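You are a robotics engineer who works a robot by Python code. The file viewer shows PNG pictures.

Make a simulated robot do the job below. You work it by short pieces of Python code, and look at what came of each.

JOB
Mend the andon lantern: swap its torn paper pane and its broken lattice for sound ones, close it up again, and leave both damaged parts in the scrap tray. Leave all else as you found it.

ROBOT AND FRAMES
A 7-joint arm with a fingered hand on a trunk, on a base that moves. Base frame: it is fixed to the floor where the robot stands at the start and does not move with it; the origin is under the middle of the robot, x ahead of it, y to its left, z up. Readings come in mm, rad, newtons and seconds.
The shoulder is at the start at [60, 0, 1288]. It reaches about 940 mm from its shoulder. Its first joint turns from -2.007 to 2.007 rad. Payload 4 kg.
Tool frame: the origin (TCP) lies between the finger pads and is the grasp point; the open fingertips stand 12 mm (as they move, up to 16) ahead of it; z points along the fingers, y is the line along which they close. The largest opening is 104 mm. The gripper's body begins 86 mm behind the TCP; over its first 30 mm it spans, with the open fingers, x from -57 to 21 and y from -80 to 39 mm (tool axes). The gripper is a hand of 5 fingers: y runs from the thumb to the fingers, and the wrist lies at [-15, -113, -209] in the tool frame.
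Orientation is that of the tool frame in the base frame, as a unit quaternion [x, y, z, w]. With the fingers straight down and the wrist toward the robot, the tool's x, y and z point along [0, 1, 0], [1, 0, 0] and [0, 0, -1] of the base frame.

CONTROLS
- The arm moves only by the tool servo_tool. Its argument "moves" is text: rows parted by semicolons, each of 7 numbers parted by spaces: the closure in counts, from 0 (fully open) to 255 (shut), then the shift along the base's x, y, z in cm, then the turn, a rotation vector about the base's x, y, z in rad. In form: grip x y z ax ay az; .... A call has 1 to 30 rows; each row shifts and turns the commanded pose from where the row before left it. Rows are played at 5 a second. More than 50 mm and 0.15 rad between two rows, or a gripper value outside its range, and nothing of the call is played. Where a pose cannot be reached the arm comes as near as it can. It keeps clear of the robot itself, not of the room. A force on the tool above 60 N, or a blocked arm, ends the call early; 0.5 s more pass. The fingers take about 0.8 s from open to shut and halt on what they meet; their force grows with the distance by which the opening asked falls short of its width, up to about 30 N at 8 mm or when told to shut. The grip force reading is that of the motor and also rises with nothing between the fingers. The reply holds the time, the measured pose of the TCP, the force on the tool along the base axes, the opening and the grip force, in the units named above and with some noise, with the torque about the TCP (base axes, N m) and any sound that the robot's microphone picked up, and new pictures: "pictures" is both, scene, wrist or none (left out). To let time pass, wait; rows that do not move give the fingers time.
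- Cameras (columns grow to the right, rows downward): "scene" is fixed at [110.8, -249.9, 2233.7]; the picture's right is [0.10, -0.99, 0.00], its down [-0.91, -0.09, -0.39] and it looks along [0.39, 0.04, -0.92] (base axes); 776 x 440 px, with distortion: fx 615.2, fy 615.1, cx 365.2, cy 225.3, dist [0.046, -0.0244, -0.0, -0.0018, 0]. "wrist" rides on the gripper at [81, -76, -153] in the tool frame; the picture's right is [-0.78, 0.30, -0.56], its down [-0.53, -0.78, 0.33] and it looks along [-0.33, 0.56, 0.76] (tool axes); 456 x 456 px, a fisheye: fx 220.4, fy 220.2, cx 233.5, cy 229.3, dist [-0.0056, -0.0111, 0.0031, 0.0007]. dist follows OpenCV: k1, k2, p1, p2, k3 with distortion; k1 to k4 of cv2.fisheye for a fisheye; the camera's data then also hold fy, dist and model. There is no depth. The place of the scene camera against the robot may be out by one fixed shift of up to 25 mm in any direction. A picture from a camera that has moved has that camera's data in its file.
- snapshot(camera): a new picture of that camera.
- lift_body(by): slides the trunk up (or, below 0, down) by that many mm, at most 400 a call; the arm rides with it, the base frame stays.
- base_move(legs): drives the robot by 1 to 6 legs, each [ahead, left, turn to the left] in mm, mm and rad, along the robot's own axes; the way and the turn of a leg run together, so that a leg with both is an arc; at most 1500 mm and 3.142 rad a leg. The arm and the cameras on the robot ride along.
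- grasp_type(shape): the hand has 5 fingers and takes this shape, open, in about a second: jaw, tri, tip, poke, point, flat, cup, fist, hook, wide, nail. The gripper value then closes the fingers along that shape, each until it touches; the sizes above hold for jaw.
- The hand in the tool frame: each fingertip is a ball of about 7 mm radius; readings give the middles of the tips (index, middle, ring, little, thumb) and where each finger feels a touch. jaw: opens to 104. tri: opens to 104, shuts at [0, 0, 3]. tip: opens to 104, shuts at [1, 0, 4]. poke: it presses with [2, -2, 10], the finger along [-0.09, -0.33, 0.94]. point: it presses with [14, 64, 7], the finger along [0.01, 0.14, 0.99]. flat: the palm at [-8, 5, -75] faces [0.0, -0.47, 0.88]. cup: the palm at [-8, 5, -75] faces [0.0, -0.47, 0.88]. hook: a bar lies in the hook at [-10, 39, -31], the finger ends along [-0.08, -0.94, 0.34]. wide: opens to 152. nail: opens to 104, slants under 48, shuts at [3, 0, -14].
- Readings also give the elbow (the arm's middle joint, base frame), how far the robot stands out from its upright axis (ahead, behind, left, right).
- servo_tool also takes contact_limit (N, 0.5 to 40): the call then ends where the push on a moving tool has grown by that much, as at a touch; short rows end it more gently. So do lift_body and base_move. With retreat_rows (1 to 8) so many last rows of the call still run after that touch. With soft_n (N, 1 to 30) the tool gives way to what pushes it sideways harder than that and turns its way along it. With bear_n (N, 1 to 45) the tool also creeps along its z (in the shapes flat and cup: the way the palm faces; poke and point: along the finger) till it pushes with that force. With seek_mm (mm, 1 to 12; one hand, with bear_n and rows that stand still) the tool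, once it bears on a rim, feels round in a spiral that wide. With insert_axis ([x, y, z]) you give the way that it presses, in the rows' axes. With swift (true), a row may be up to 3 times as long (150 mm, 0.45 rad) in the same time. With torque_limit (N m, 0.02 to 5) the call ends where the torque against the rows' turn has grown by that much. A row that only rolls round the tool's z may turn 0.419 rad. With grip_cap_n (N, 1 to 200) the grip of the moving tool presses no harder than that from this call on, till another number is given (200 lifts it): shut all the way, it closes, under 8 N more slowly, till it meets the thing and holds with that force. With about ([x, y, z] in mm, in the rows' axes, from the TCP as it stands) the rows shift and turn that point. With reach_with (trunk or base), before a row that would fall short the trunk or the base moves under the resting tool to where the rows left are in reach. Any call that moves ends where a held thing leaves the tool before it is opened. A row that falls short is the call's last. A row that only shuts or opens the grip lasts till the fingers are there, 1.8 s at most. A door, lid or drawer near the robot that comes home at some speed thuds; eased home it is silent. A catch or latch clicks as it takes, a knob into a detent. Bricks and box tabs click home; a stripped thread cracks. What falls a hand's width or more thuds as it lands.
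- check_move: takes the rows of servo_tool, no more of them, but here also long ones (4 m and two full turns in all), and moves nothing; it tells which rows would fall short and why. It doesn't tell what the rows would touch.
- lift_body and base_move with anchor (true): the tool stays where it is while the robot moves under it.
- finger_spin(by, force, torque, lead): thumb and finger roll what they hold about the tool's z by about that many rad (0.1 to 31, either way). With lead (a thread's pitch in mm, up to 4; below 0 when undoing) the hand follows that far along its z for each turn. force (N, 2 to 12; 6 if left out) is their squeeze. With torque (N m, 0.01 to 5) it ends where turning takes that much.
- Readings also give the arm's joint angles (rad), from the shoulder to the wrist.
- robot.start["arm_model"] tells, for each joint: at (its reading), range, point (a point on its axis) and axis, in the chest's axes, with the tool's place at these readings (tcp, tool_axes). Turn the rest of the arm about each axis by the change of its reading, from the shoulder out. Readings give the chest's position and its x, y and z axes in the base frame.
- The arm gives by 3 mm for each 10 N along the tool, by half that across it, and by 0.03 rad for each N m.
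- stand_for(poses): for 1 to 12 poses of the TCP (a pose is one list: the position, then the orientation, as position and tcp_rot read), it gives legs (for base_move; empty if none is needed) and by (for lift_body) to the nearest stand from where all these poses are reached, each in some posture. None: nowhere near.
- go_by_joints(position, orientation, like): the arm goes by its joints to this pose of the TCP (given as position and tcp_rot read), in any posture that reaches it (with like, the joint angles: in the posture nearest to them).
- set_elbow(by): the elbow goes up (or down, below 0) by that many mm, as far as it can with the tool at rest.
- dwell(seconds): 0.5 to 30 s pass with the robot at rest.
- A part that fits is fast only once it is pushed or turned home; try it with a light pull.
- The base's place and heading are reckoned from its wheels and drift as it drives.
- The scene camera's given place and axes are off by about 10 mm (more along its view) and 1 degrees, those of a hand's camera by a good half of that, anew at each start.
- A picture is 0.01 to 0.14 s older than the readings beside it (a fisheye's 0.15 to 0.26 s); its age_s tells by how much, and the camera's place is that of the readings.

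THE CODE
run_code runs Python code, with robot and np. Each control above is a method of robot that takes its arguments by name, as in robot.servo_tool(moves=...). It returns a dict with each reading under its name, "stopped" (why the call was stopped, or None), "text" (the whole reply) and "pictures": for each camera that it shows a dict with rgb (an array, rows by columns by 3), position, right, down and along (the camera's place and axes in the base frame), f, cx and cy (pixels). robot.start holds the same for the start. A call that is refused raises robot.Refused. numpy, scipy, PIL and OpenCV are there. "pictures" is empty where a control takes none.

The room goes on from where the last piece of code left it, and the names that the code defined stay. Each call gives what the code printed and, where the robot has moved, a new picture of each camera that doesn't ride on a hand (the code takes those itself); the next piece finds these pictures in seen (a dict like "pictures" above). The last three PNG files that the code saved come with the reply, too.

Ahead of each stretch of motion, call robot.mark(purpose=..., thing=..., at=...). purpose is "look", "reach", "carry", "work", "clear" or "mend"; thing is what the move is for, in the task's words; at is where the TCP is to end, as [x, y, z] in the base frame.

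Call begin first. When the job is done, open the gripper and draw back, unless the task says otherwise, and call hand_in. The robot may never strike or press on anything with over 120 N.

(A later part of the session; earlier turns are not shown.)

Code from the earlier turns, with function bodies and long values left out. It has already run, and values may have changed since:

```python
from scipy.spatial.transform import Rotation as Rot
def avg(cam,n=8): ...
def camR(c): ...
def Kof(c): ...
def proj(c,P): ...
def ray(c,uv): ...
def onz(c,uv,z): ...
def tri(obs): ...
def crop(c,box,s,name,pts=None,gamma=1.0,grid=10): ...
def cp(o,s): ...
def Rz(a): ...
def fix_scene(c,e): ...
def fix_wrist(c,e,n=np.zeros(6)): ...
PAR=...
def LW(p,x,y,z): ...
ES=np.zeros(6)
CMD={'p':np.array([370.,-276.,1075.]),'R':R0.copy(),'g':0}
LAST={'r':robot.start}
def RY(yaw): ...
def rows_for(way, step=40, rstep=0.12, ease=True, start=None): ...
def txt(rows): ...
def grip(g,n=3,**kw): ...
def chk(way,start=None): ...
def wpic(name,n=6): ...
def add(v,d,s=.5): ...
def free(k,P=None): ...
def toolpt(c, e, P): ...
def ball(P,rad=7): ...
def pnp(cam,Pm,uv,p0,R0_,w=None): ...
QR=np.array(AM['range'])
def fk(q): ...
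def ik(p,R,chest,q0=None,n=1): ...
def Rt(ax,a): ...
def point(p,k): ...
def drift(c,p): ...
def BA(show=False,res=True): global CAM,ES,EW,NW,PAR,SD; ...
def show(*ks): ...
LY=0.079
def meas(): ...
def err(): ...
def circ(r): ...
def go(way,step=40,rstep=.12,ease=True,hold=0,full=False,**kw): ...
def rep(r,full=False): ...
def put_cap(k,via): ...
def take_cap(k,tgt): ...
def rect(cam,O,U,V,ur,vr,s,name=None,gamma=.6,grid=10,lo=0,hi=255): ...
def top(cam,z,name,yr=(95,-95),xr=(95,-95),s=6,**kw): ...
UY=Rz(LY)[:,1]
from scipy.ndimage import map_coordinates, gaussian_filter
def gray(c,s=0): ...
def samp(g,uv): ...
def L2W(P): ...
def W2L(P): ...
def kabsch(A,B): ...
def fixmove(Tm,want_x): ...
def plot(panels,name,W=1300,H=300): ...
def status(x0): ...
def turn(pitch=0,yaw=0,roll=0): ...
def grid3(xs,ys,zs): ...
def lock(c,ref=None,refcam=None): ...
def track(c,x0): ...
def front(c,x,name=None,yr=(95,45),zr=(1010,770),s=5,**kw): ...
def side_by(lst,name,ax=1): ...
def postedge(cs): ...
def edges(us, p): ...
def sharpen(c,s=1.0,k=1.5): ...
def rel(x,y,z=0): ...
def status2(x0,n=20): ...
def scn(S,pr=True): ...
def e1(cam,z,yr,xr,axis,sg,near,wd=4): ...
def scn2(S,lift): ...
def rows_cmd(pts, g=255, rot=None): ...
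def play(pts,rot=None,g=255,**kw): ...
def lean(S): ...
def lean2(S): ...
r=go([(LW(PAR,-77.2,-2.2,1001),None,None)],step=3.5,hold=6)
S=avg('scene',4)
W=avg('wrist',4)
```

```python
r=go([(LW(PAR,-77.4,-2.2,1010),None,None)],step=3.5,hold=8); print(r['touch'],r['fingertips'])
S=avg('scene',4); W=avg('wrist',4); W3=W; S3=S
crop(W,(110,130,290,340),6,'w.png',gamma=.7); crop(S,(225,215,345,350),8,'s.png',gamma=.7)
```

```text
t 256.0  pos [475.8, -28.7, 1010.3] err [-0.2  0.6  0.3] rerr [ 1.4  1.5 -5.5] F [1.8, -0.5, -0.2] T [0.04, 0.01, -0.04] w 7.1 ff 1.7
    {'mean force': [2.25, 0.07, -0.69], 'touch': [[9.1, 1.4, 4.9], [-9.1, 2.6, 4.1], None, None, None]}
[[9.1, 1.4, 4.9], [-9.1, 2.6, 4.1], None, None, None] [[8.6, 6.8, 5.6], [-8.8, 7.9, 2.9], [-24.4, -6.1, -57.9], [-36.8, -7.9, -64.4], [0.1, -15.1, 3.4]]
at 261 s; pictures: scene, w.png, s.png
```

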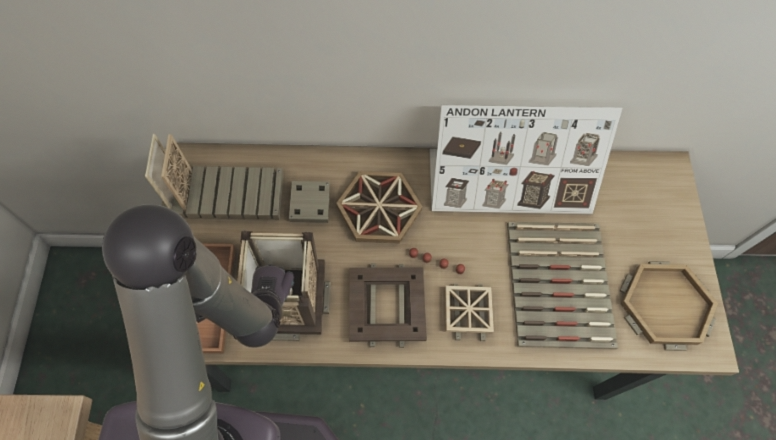

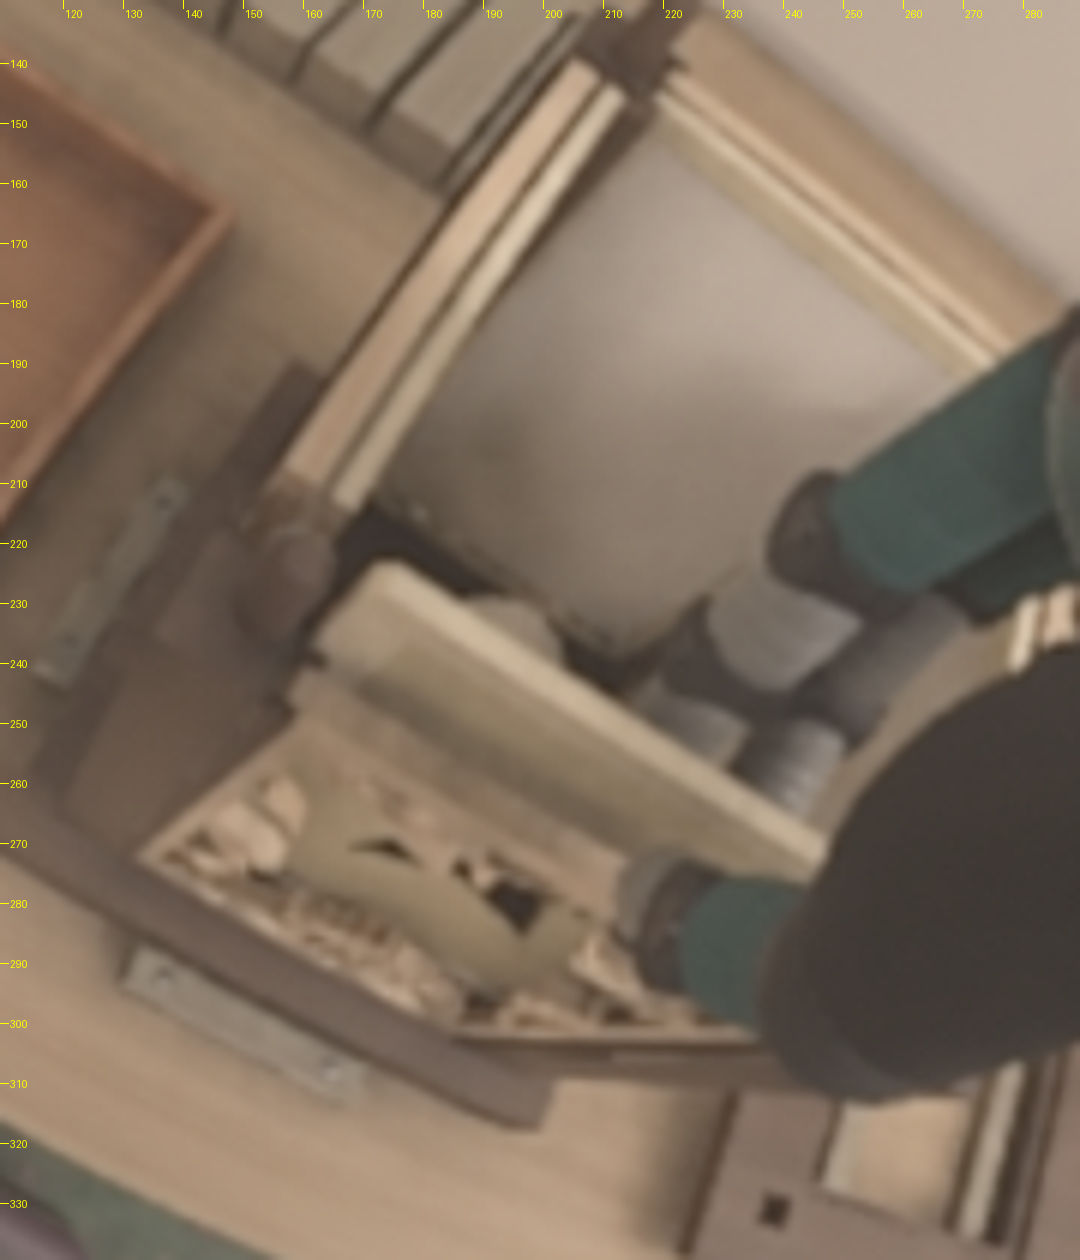

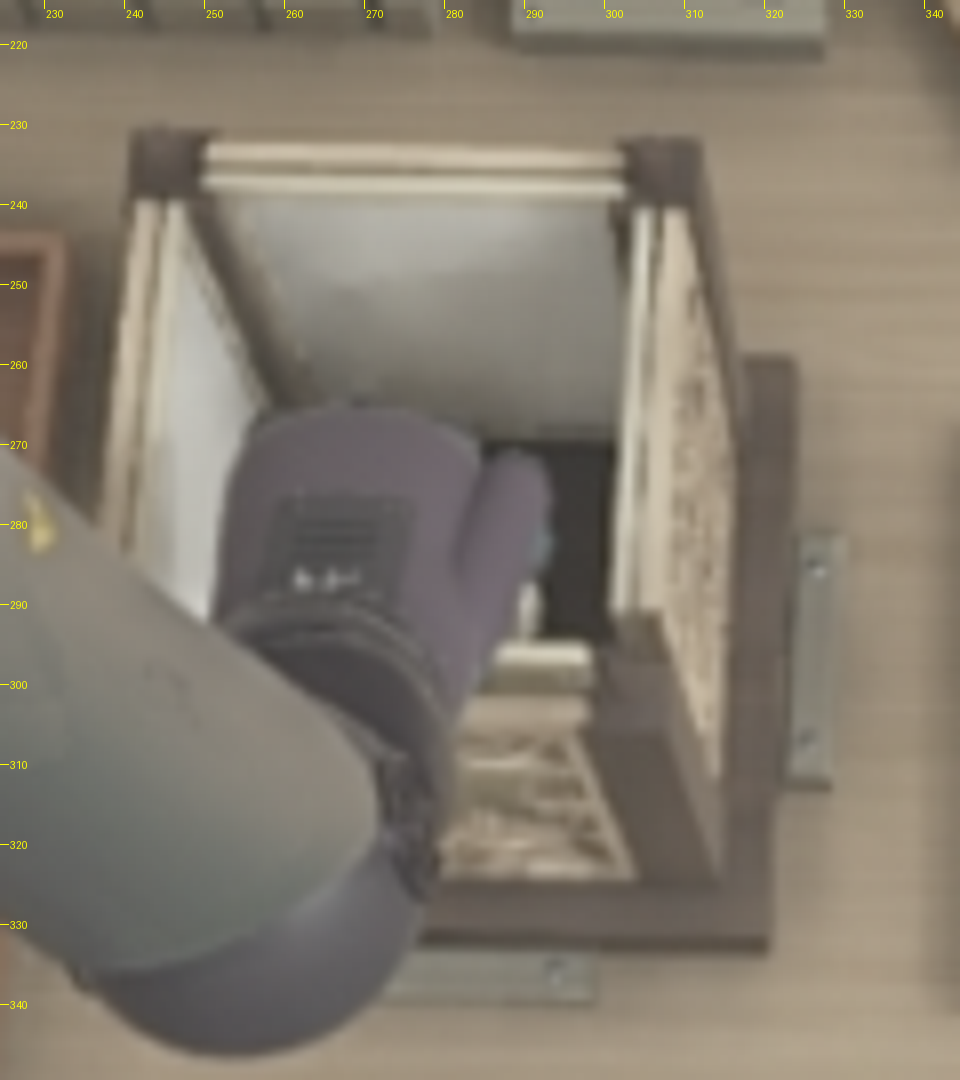

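```python
r=grip(255,n=4,grip_cap_n=3); print(r['touch'])
```

```text
t 264.1  pos [475.9, -28.8, 1010.3] err [-0.1  0.5  0.3] rerr [ 1.4  1.5 -5.5] F [2.4, -0.9, -0.5] T [0.01, 0.0, 0.0] w 7.9 ff 2.7
    {'mean force': [2.31, 0.06, -0.7], 'touch': [[8.6, 0.9, 5.1], [-7.8, 1.1, 4.4], None, None, None]}
   tips [[9.3, 6.4, 4.1], [-7.5, 8.0, 4.3], [-25.0, -5.9, -59.5], [-36.1, -6.3, -65.6], [-0.3, -12.4, 1.8]]
[[8.6, 0.9, 5.1], [-7.8, 1.1, 4.4], None, None, None]
at 264 s; pictures: scene
```

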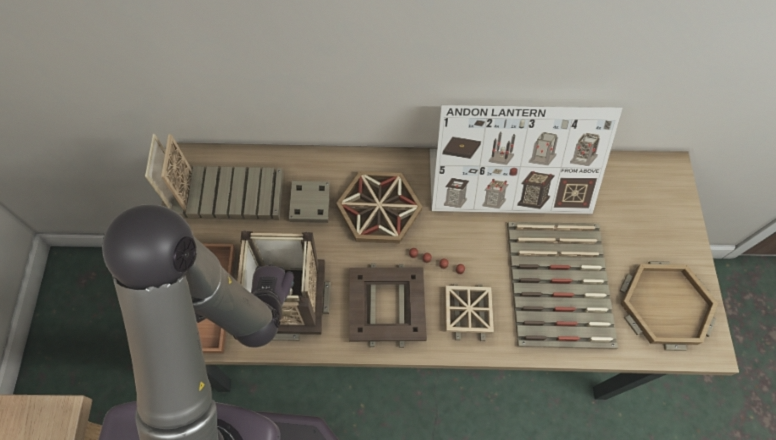

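```python
r=grip(255,n=4,grip_cap_n=7); print(r['touch'])
```

```text
t 267.4  pos [476.3, -28.7, 1010.4] err [0.3 0.6 0.4] rerr [ 1.5 -1.4 -4. ] F [3.5, 0.7, -0.6] T [-0.02, -0.04, -0.03] w 5.5 ff 7.1
    {'mean force': [2.7, 0.33, -0.29], 'touch': [[9.0, 1.2, 6.0], [-8.4, 1.3, 4.5], None, None, [0.3, -3.2, 1.7]]}
   tips [[8.8, 5.4, 4.3], [-8.6, 6.6, 3.1], [-24.9, -5.5, -65.0], [-36.9, -4.4, -69.8], [0.4, -10.3, 2.3]]
[[9.0, 1.2, 6.0], [-8.4, 1.3, 4.5], None, None, [0.3, -3.2, 1.7]]
at 267 s; pictures: scene
```

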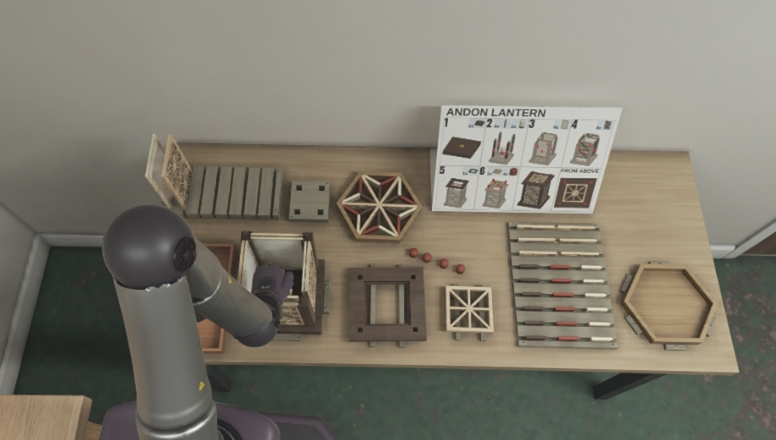

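```python
RP=Rot.from_rotvec(UY*-0.04).as_matrix()@RY(LY)
r=go([(LW(PAR,-61.8,-2.2,1011),RP,None)],step=3,hold=5,grip_cap_n=5); print(r['touch'],r['fingertips'])
S=avg('scene',4); W=avg('wrist',4); W4=W; S4=S; lean(S); scn(S)
crop(W,(110,130,290,340),6,'w.png',gamma=.7); crop(S,(225,215,345,350),8,'s.png',gamma=.7)
```

```text
t 270.1  pos [492.0, -26.5, 1010.5] err [ 0.5  1.6 -0.5] rerr [-0.3  1.8  4.5] F [-0.4, 0.3, -0.6] T [0.0, -0.02, -0.05] w 4.2 ff 4.9
    {'mean force': [0.07, -0.03, -0.07], 'touch': [[8.0, -0.8, 3.8], [-9.4, -0.9, 3.1], None, None, [-0.4, -4.5, 1.7]]}
[[8.0, -0.8, 3.8], [-9.4, -0.9, 3.1], None, None, [-0.4, -4.5, 1.7]] [[7.6, 5.3, 4.1], [-9.3, 5.4, 2.5], [-25.0, -3.7, -65.4], [-36.9, -4.4, -69.8], [-0.2, -11.3, 1.4]]
near R post lean 0.8 far R post lean -0.8
{'Llat_end': 57.18, 'Lpap_end': 57.16, 'FLpost': 78.98, 'FRpost': 78.68, 'Rlat_end': 57.56, 'Rpap_end': 57.45, 'Llat_outf': 74.82, 'Rpap_inf': -61.43, 'Llat_outn': 81.44, 'Rpap_inn': -61.14}
at 270 s; pictures: scene, w.png, s.png
```

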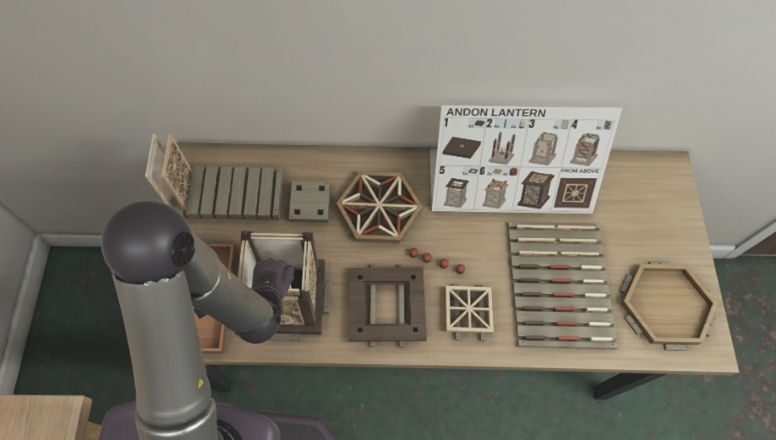

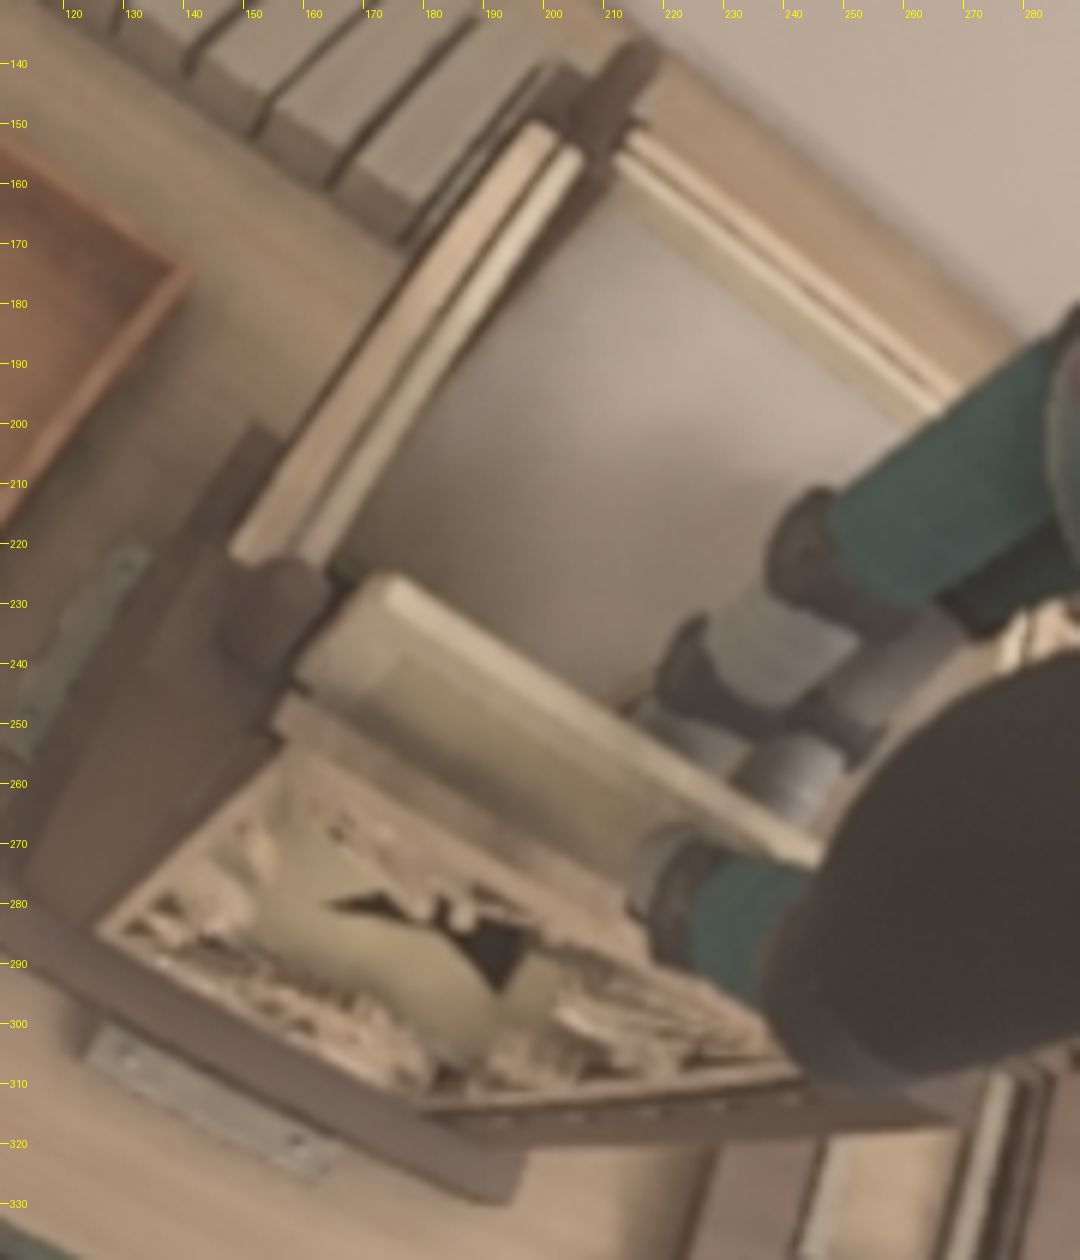

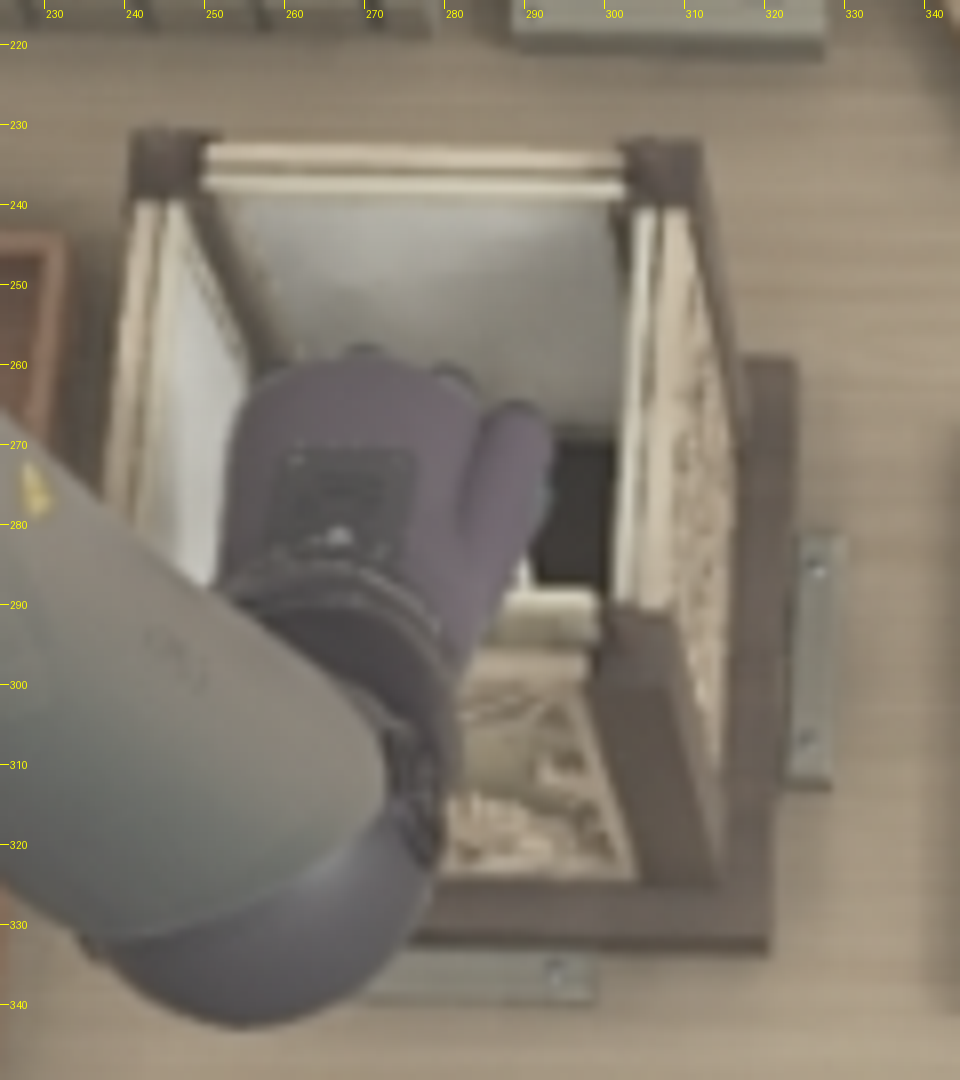

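```python
robot.mark(purpose='carry',thing='torn paper pane',at=[500,215,835])
chk([(LW(PAR,-62.3,-2.2,1205),RP,None)])
r=go([(LW(PAR,-62.3,-2.2,1020),None,None),(LW(PAR,-62.3,-2.2,1125),None,None)],step=12,hold=3); print(r['touch'],r['fingertips'])
S=avg('scene',4); W=avg('wrist',4); W5=W; S5=S; lean(S); scn(S)
crop(W,(60,160,290,360),5,'w.png',gamma=.7); crop(S,(215,205,345,350),7,'s.png',gamma=.7)
```

```text
every row is in reach
fingertips at the last pose, as now bent (base frame): [[496.0, -18.0, 1201.0], [497.0, -35.0, 1202.0], [487.0, -52.0, 1269.0], [487.0, -64.0, 1274.0], [481.0, -28.0, 1202.0]]
t 273.2  pos [490.2, -27.2, 1124.9] err [-0.8  0.9 -0.1] rerr [-0.2 -1.   4.5] F [0.1, 0.2, 0.3] T [-0.01, -0.01, -0.02] w 4.6 ff 4.9
    {'mean force': [0.37, 0.07, -0.23], 'touch': [[8.7, -1.2, 4.0], [-8.5, -1.9, 3.2], None, None, [0.0, -5.1, 2.3]]}
[[8.7, -1.2, 4.0], [-8.5, -1.9, 3.2], None, None, [0.0, -5.1, 2.3]] [[8.9, 4.3, 3.7], [-9.3, 5.4, 2.5], [-24.9, -3.9, -64.1], [-36.1, -5.9, -69.1], [0.4, -11.2, 0.4]]
near R post lean -0.6 far R post lean -0.8
{'Llat_end': 57.2, 'Lpap_end': 56.7, 'FLpost': 78.94, 'FRpost': 78.63, 'Rlat_end': 57.48, 'Rpap_end': 57.63, 'Llat_outf': 75.07, 'Rpap_inf': -61.2, 'Llat_outn': 78.62, 'Rpap_inn': -61.01}
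at 273 s; pictures: scene, w.png, s.png
```

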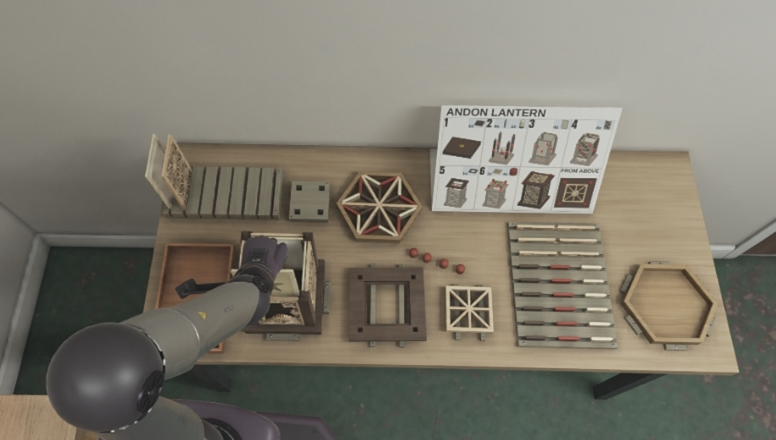

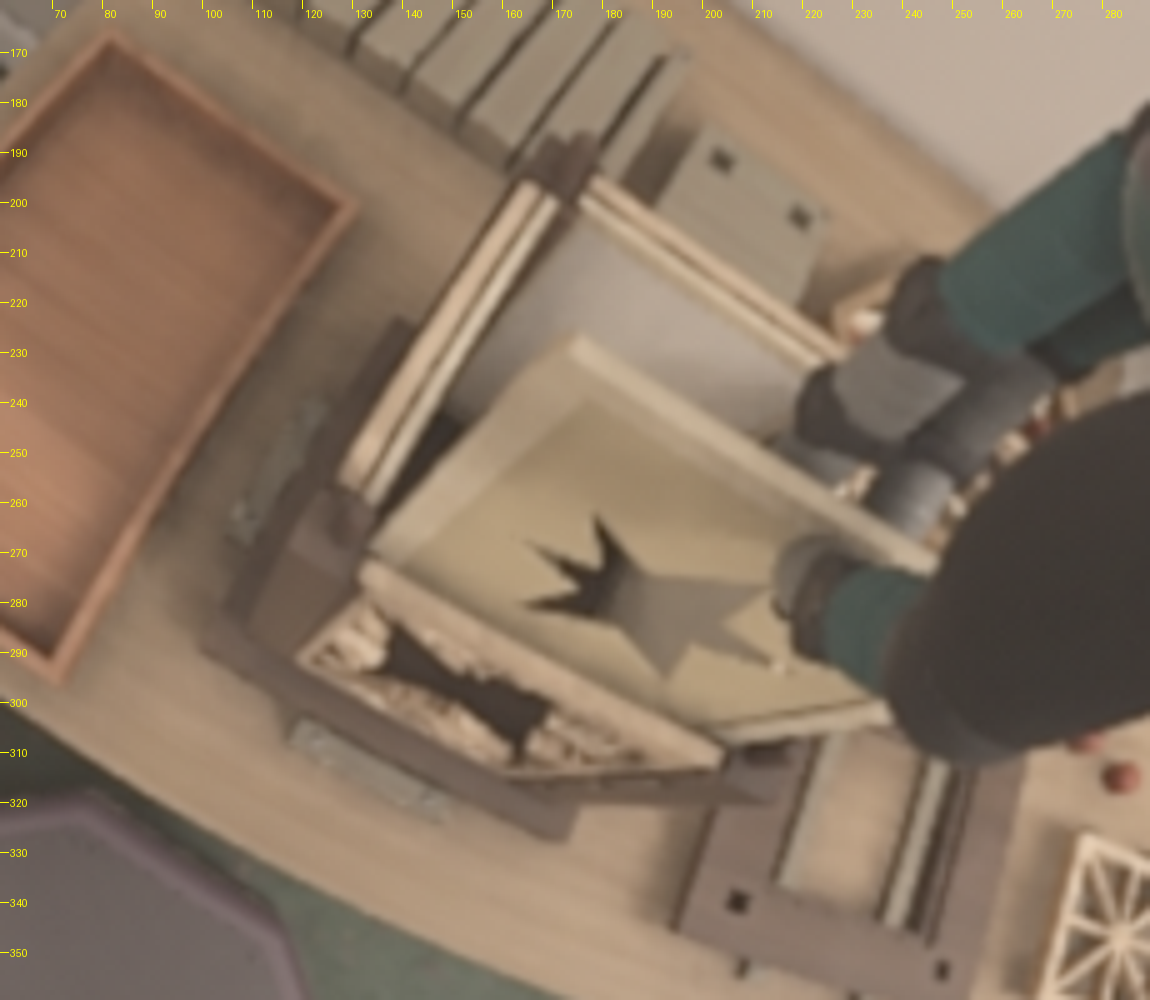

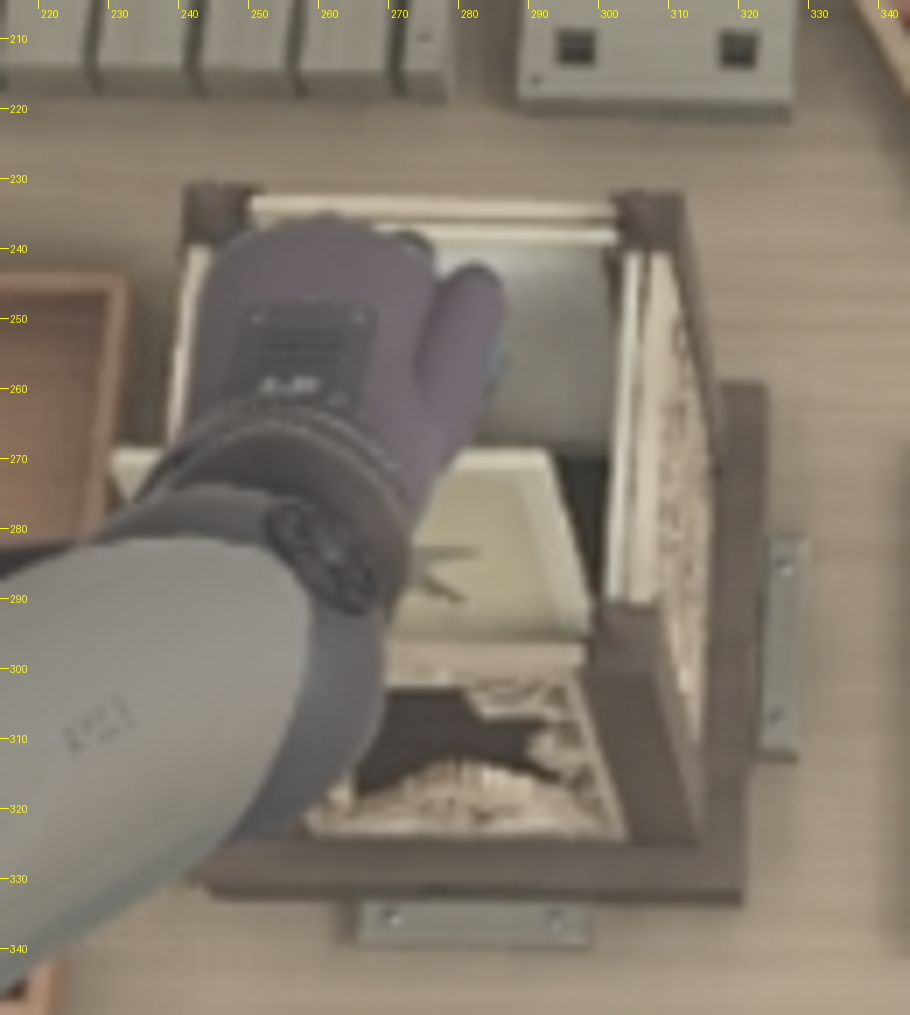

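```python
W5=avg('wrist',10); P5=meas()
r=go([(LW(PAR,-62.0,-2.2,1165),None,None)],step=10,hold=2); print(r['touch'],r['fingertips'])
S=avg('scene',8); W=avg('wrist',12); W6=W; S6=S; P6=meas(); lean(S); scn(S)
crop(W,(90,200,270,340),7,'w.png',gamma=.7); crop(S,(215,205,345,350),7,'s.png',gamma=.7)
```

```text
t 275.3  pos [491.9, -27.5, 1165.9] err [0.6 0.6 0.9] rerr [-0.2 -1.   4.5] F [-0.5, 1.4, 0.0] T [0.0, 0.01, -0.03] w 3.0 ff 5.2
    {'mean force': [-0.17, 0.23, -0.16], 'touch': [[9.0, -0.6, 4.2], [-9.3, 0.4, 3.2], None, None, [-0.1, -3.6, 1.9]]}
[[9.0, -0.6, 4.2], [-9.3, 0.4, 3.2], None, None, [-0.1, -3.6, 1.9]] [[9.3, 5.1, 3.7], [-9.3, 5.4, 2.5], [-24.9, -3.9, -64.1], [-36.1, -5.9, -69.1], [0.6, -10.4, 1.6]]
near R post lean -0.6 far R post lean -0.8
{'Llat_end': 55.82, 'Lpap_end': 62.99, 'FLpost': 83.57, 'FRpost': 78.63, 'Rlat_end': 57.48, 'Rpap_end': 57.7, 'Llat_outf': 73.17, 'Rpap_inf': -61.2, 'Llat_outn': 70.78, 'Rpap_inn': -61.01}
at 275 s; pictures: scene, w.png, s.png
```

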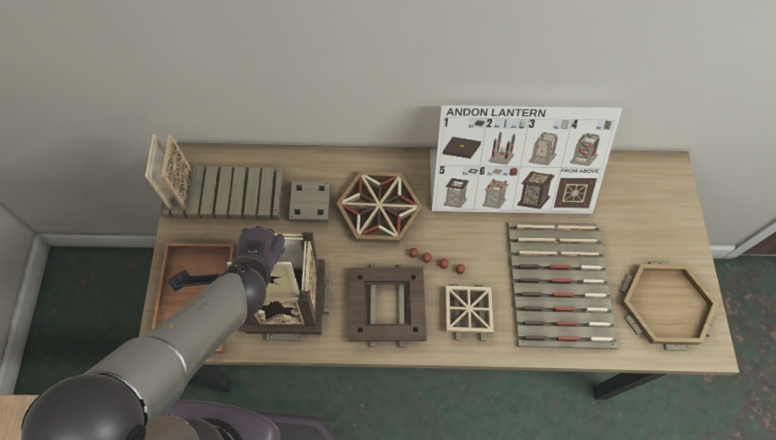

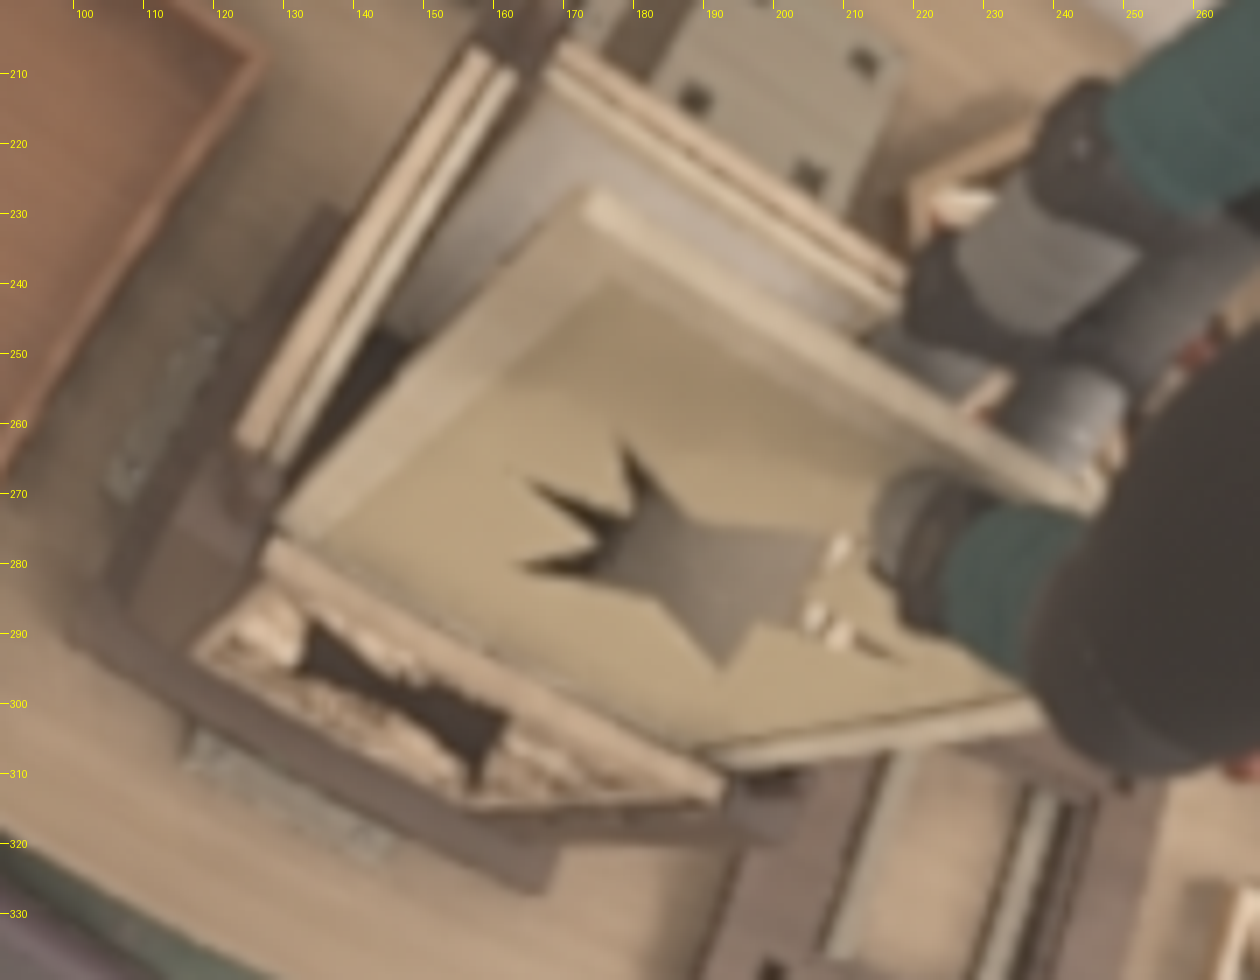

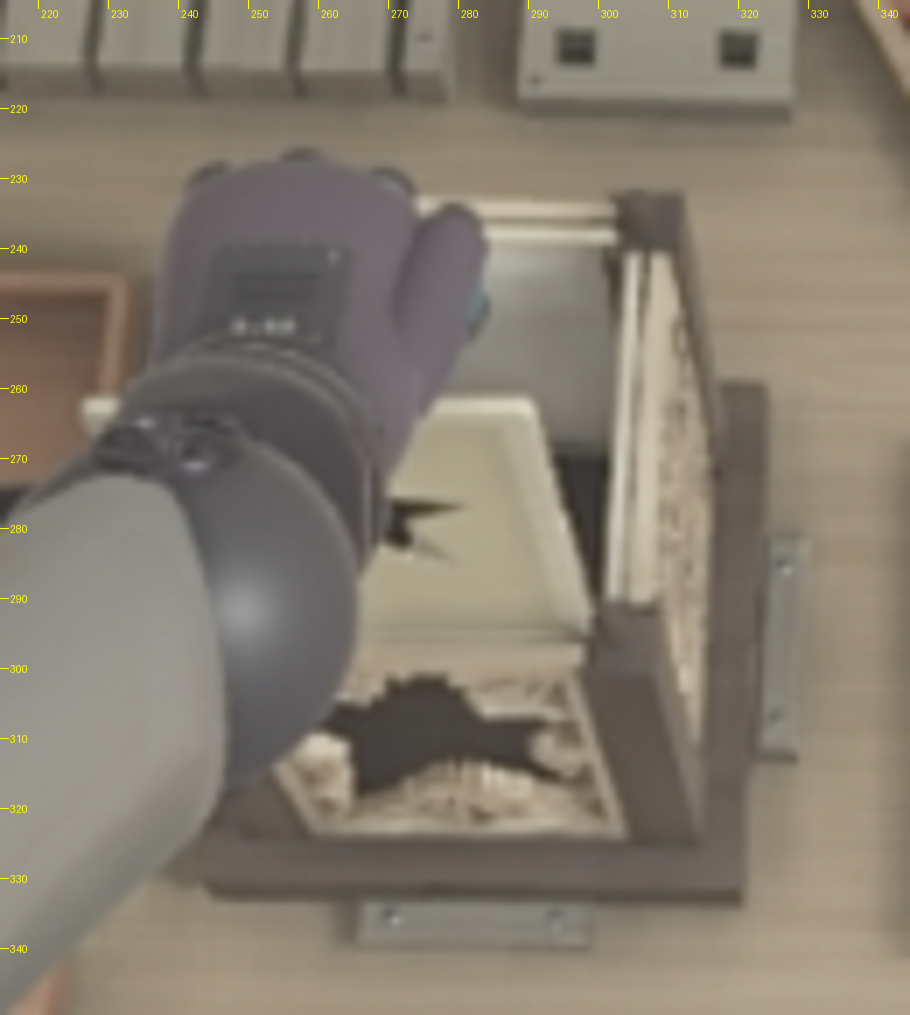

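```python
TY=0.083; TC=np.array([529.5,200,0]); TX=np.array([np.cos(TY),np.sin(TY),0]); TYv=np.array([-np.sin(TY),np.cos(TY),0])
def TW(x,y,z): return TC+x*TX+y*TYv+np.array([0,0,z])
def RT(deg): return Rot.from_rotvec(-TYv*np.radians(deg)).as_matrix()@RY(TY)
way=[(LW(PAR,-62,-2.2,1208),None,None),(np.array([492,60,1212]),RT(6),None),(TW(-30,-10,1150),RT(18),None),(TW(-28,0,1020),RT(38),None),(TW(-30,0,915),RT(50),None)]
chk(way+[(TW(-52,0,850),RT(50),None),(TW(-68,0,806),RT(50),None)])
print(LAST['r']['elbow'],LAST['r']['joint angles'])
cam=fix_scene(S6,ES); top(cam,785,'t.png',None,None,3) if False else None
```

```text
would fall short: row 4, 5 (row 4: the arm would meet the robot's body; short by 107.0 mm and 0.227 rad; the last pose is in reach with the trunk moved by -50.0 mm; with reach_with the robot looks for a place from which the rows are in reach)
fingertips at the last pose, as now bent (base frame): [[468.0, 205.0, 807.0], [469.0, 187.0, 807.0], [413.0, 166.0, 843.0], [409.0, 155.0, 845.0], [457.0, 195.0, 796.0]]
[149.4, -0.7, 1634.6] [0.15, 0.014, -0.077, 2.417, -1.803, -0.199, 1.567]
at 275 s; pictures: scene
```

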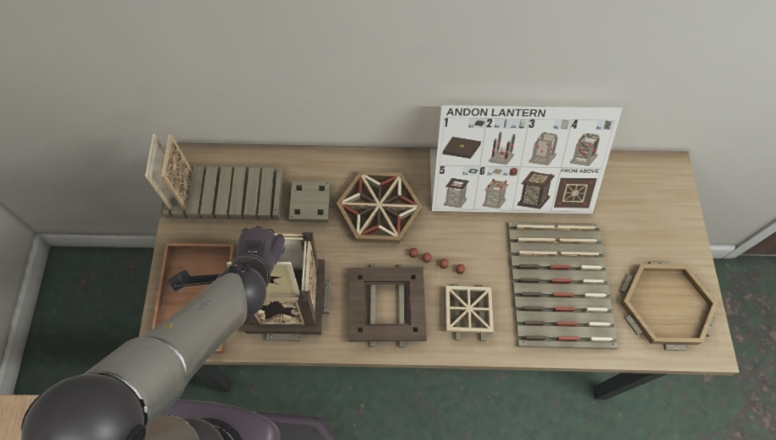

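```python
for way in ([(LW(PAR,-62,-2.2,1208),None,None),(np.array([505,70,1212]),RT(3),None),(TW(30,-10,1160),RT(8),None),(TW(50,0,1040),RT(22),None),(TW(10,0,960),RT(40),None),(TW(-25,0,915),RT(50),None)],
            [(LW(PAR,-62,-2.2,1208),None,None),(np.array([505,70,1212]),RT(0),None),(TW(30,-10,1150),RT(3),None),(TW(40,0,1020),RT(12),None),(TW(10,0,965),RT(30),None),(TW(-25,0,915),RT(46),None)]):
    rows,end=rows_for(way+[(TW(-52,0,850),RT(50),None),(TW(-68,0,806),RT(50),None)],45,.14,False)
    print(len(rows),robot.check_move(moves=txt(rows))['text'])
```

```text
16 would fall short: row 11 (row 11: the arm would meet the robot's body; short by 14.0 mm and 0.052 rad; the last pose is in reach with the trunk moved by -50.0 mm; with reach_with the robot looks for a place from which the rows are in reach)
fingertips at the last pose, as now bent (base frame): [[468.0, 205.0, 807.0], [469.0, 187.0, 807.0], [413.0, 166.0, 844.0], [409.0, 155.0, 845.0], [458.0, 195.0, 797.0]]
17 would fall short: row 12 (row 12: the arm would meet the robot's body; short by 12.0 mm and 0.07 rad; the last pose is in reach with the trunk moved by -50.0 mm; with reach_with the robot looks for a place from which the rows are in reach)
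fingertips at the last pose, as now bent (base frame): [[468.0, 205.0, 806.0], [468.0, 187.0, 807.0], [413.0, 166.0, 843.0], [409.0, 155.0, 845.0], [457.0, 195.0, 796.0]]
at 275 s; pictures: scene
```

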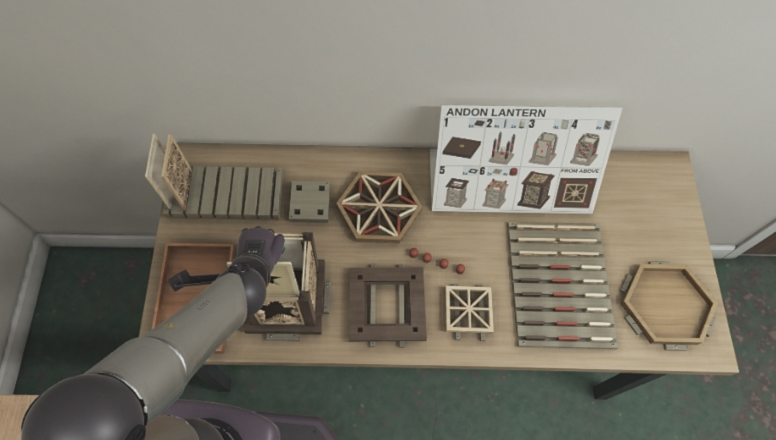

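```python
def arc(a,hand,L=183,xb=110,zb=765): return (TW(xb-L*np.sin(np.radians(a)),0,zb+L*np.cos(np.radians(a))),RT(hand),None)
w1=[(LW(PAR,-62,-2.2,1208),None,None),(np.array([508,70,1212]),RT(0),None),(TW(30,-10,1150),RT(4),None),(TW(48,0,1020),RT(15),None),(TW(47,0,955),RT(20),None)]
w2=[arc(20,20),arc(35,35),arc(50,46),arc(63,50),arc(77,50)]
for st in (45,25):
    rows,end=rows_for(w1+w2,st,.14,False)
    print(len(rows),robot.check_move(moves=txt(rows))['text'])
```

```text
17 would fall short: row 13 (row 13: the arm would meet the robot's body; short by 24.0 mm and 0.14 rad; the last pose is in reach with the trunk moved by -50.0 mm; with reach_with the robot looks for a place from which the rows are in reach)
fingertips at the last pose, as now bent (base frame): [[467.0, 205.0, 807.0], [468.0, 187.0, 807.0], [413.0, 166.0, 843.0], [408.0, 155.0, 845.0], [457.0, 195.0, 796.0]]
28 would fall short: row 22 (row 22: the arm would meet the robot's body; short by 24.0 mm and 0.122 rad; the last pose is in reach with the trunk moved by -50.0 mm; with reach_with the robot looks for a place from which the rows are in reach)
fingertips at the last pose, as now bent (base frame): [[467.0, 205.0, 807.0], [468.0, 187.0, 808.0], [413.0, 166.0, 844.0], [409.0, 155.0, 846.0], [457.0, 195.0, 797.0]]
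at 275 s; pictures: scene
```

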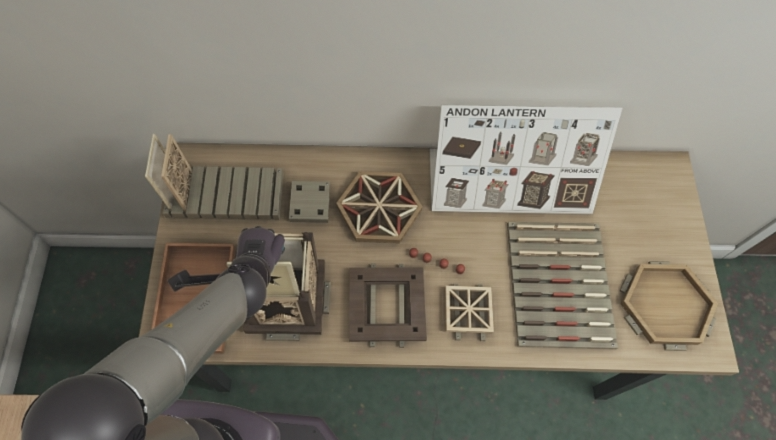

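```python
def arc(a,hand,L=183,xb=-112,zb=765): return (TW(xb+L*np.sin(np.radians(a)),0,zb+L*np.cos(np.radians(a))),RT(-hand),None)
w1=[(LW(PAR,-62,-2.2,1208),None,None),(np.array([500,70,1212]),RT(-3),None),(TW(-15,-10,1150),RT(-12),None),(TW(0,0,1030),RT(-28),None),(TW(12,0,930),RT(-42),None)]
w2=[arc(48,48),arc(63,52),arc(77,52)]
for st in (45,25):
    rows,end=rows_for(w1+w2,st,.14,False)
    print(len(rows),robot.check_move(moves=txt(rows))['text'])
q=np.array(LAST['r']['joint angles']); ch=np.array(LAST['r']['chest position'])
for p,R,_ in w1+w2:
    q,e,m,el=ik(p,R if R is not None else CMD['R'],ch,q); print(p,np.round(q,2),round(e,1),round(m,2),el)
print(QR)
```

```text
15 every row is in reach
fingertips at the last pose, as now bent (base frame): [[595.0, 216.0, 799.0], [598.0, 198.0, 800.0], [646.0, 186.0, 848.0], [650.0, 175.0, 853.0], [588.0, 206.0, 812.0]]
26 every row is in reach
fingertips at the last pose, as now bent (base frame): [[595.0, 216.0, 799.0], [598.0, 198.0, 800.0], [646.0, 186.0, 848.0], [650.0, 175.0, 853.0], [588.0, 206.0, 812.0]]
[ 491.3  -28.1 1208. ] [ 0.9 -0.1  0.6  2.4 -2.2 -0.4  2. ] 0.0 0.18 [ 114.5   38.5 1632.2]
[ 500   70 1212] [ 1.3 -0.3  1.3  2.3 -2.5 -0.4  2.6] 0.0 0.02 [ 112.3   97.6 1620.6]
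[ 515.4  188.8 1150. ] [ 1.9 -0.3  2.3  2.1 -2.6 -0.4  3. ] 31.4 0.0 [ 183.8  102.3 1618.2]
[ 529.5  200.  1030. ] [ 1.9 -0.3  2.3  2.2 -2.6 -0.4  3. ] 137.7 0.0 [ 183.8  102.3 1618.2]
[541.5 201.  930. ] [ 1.9 -0.3  2.4  2.3 -2.6 -0.4  3. ] 242.6 0.0 [ 183.8  102.3 1618.2]
[553.4 202.  887.5] [ 1.9 -0.3  2.4  2.3 -2.6 -0.4  3. ] 292.5 0.0 [ 183.8  102.3 1618.2]
[580.4 204.2 848.1] [ 1.9 -0.3  2.4  2.3 -2.6 -0.4  3. ] 344.2 0.0 [ 183.8  102.3 1618.2]
[595.6 205.5 806.2] [ 1.9 -0.3  2.4  2.4 -2.6 -0.4  3. ] 383.3 0.0 [ 183.8  102.3 1618.2]
[[-2.   2. ]
 [-0.3  2.7]
 [-2.6  2.6]
 [ 0.   2.7]
 [-2.9  2.9]
 [-2.   2. ]
 [-3.   3. ]]
at 275 s; pictures: scene
```

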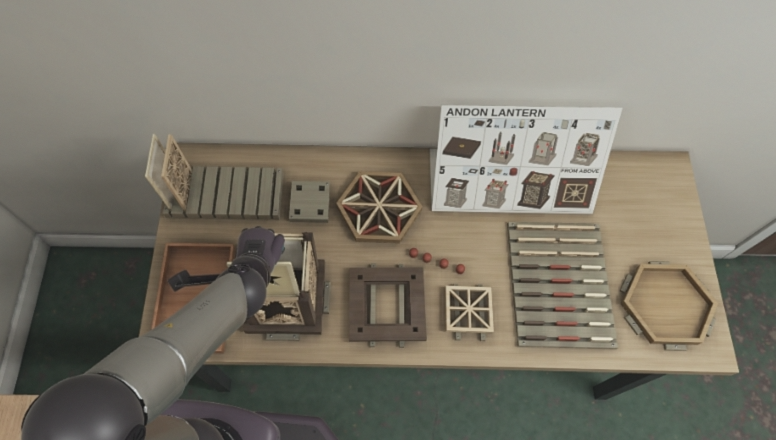

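```python
robot.mark(purpose='carry',thing='torn paper pane',at=list(arc(77,52)[0]))
r=go([(LW(PAR,-62,-2.2,1208),None,None)],step=14)
r=go(w1[1:],step=30,rstep=.1,hold=1,grip_cap_n=10); print(r['touch'],r['joint angles'],r['elbow'])
S=avg('scene',4); W=avg('wrist',4); lean(S); scn(S)
crop(W,(40,60,400,420),3,'w.png',gamma=.7,grid=20); crop(S,(120,190,345,370),5,'s.png',gamma=.7)
```

```text
t 277.2  pos [492.1, -26.3, 1207.8] err [ 0.8  1.8 -0.2] rerr [-0.2 -1.   4.5] F [0.4, -0.2, -0.6] T [0.03, 0.0, -0.01] w 3.9 ff 4.6
    {'touch': [[7.6, -1.0, 3.7], [-9.1, 0.1, 2.5], None, None, [0.3, -3.7, 2.3]]}
t 279.7  pos [510.0, 142.2, 1172.8] err [-31.5 -58.8 242.8] rerr [  64.7 -582.9    0.7] F [0.0, 0.1, 0.0] T [0.03, 0.02, -0.01] w 0.7 ff 10.4
    {'touch': [[8.3, -0.1, 4.5], [-7.7, -0.5, 2.9], None, None, [1.1, -3.9, 3.3]], 'out of reach, approached as far as the arm can': 'row 8 (row 8: joint 2, 7 at its end (1 is at the shoulder); short by 28.0 mm and 0.035 rad)'}
[[8.3, -0.1, 4.5], [-7.7, -0.5, 2.9], None, None, [1.1, -3.9, 3.3]] [1.712, -0.314, 1.97, 2.166, -2.658, -0.391, 3.0] [157.6, 106.3, 1618.8]
near R post lean -0.6 far R post lean -0.8
{'Llat_end': 57.26, 'Lpap_end': 57.11, 'FLpost': 79.0, 'FRpost': 78.56, 'Rlat_end': 57.5, 'Rpap_end': 57.66, 'Llat_outf': 74.81, 'Rpap_inf': -61.27, 'Llat_outn': 75.24, 'Rpap_inn': -60.99}
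at 280 s; pictures: scene, w.png, s.png
```

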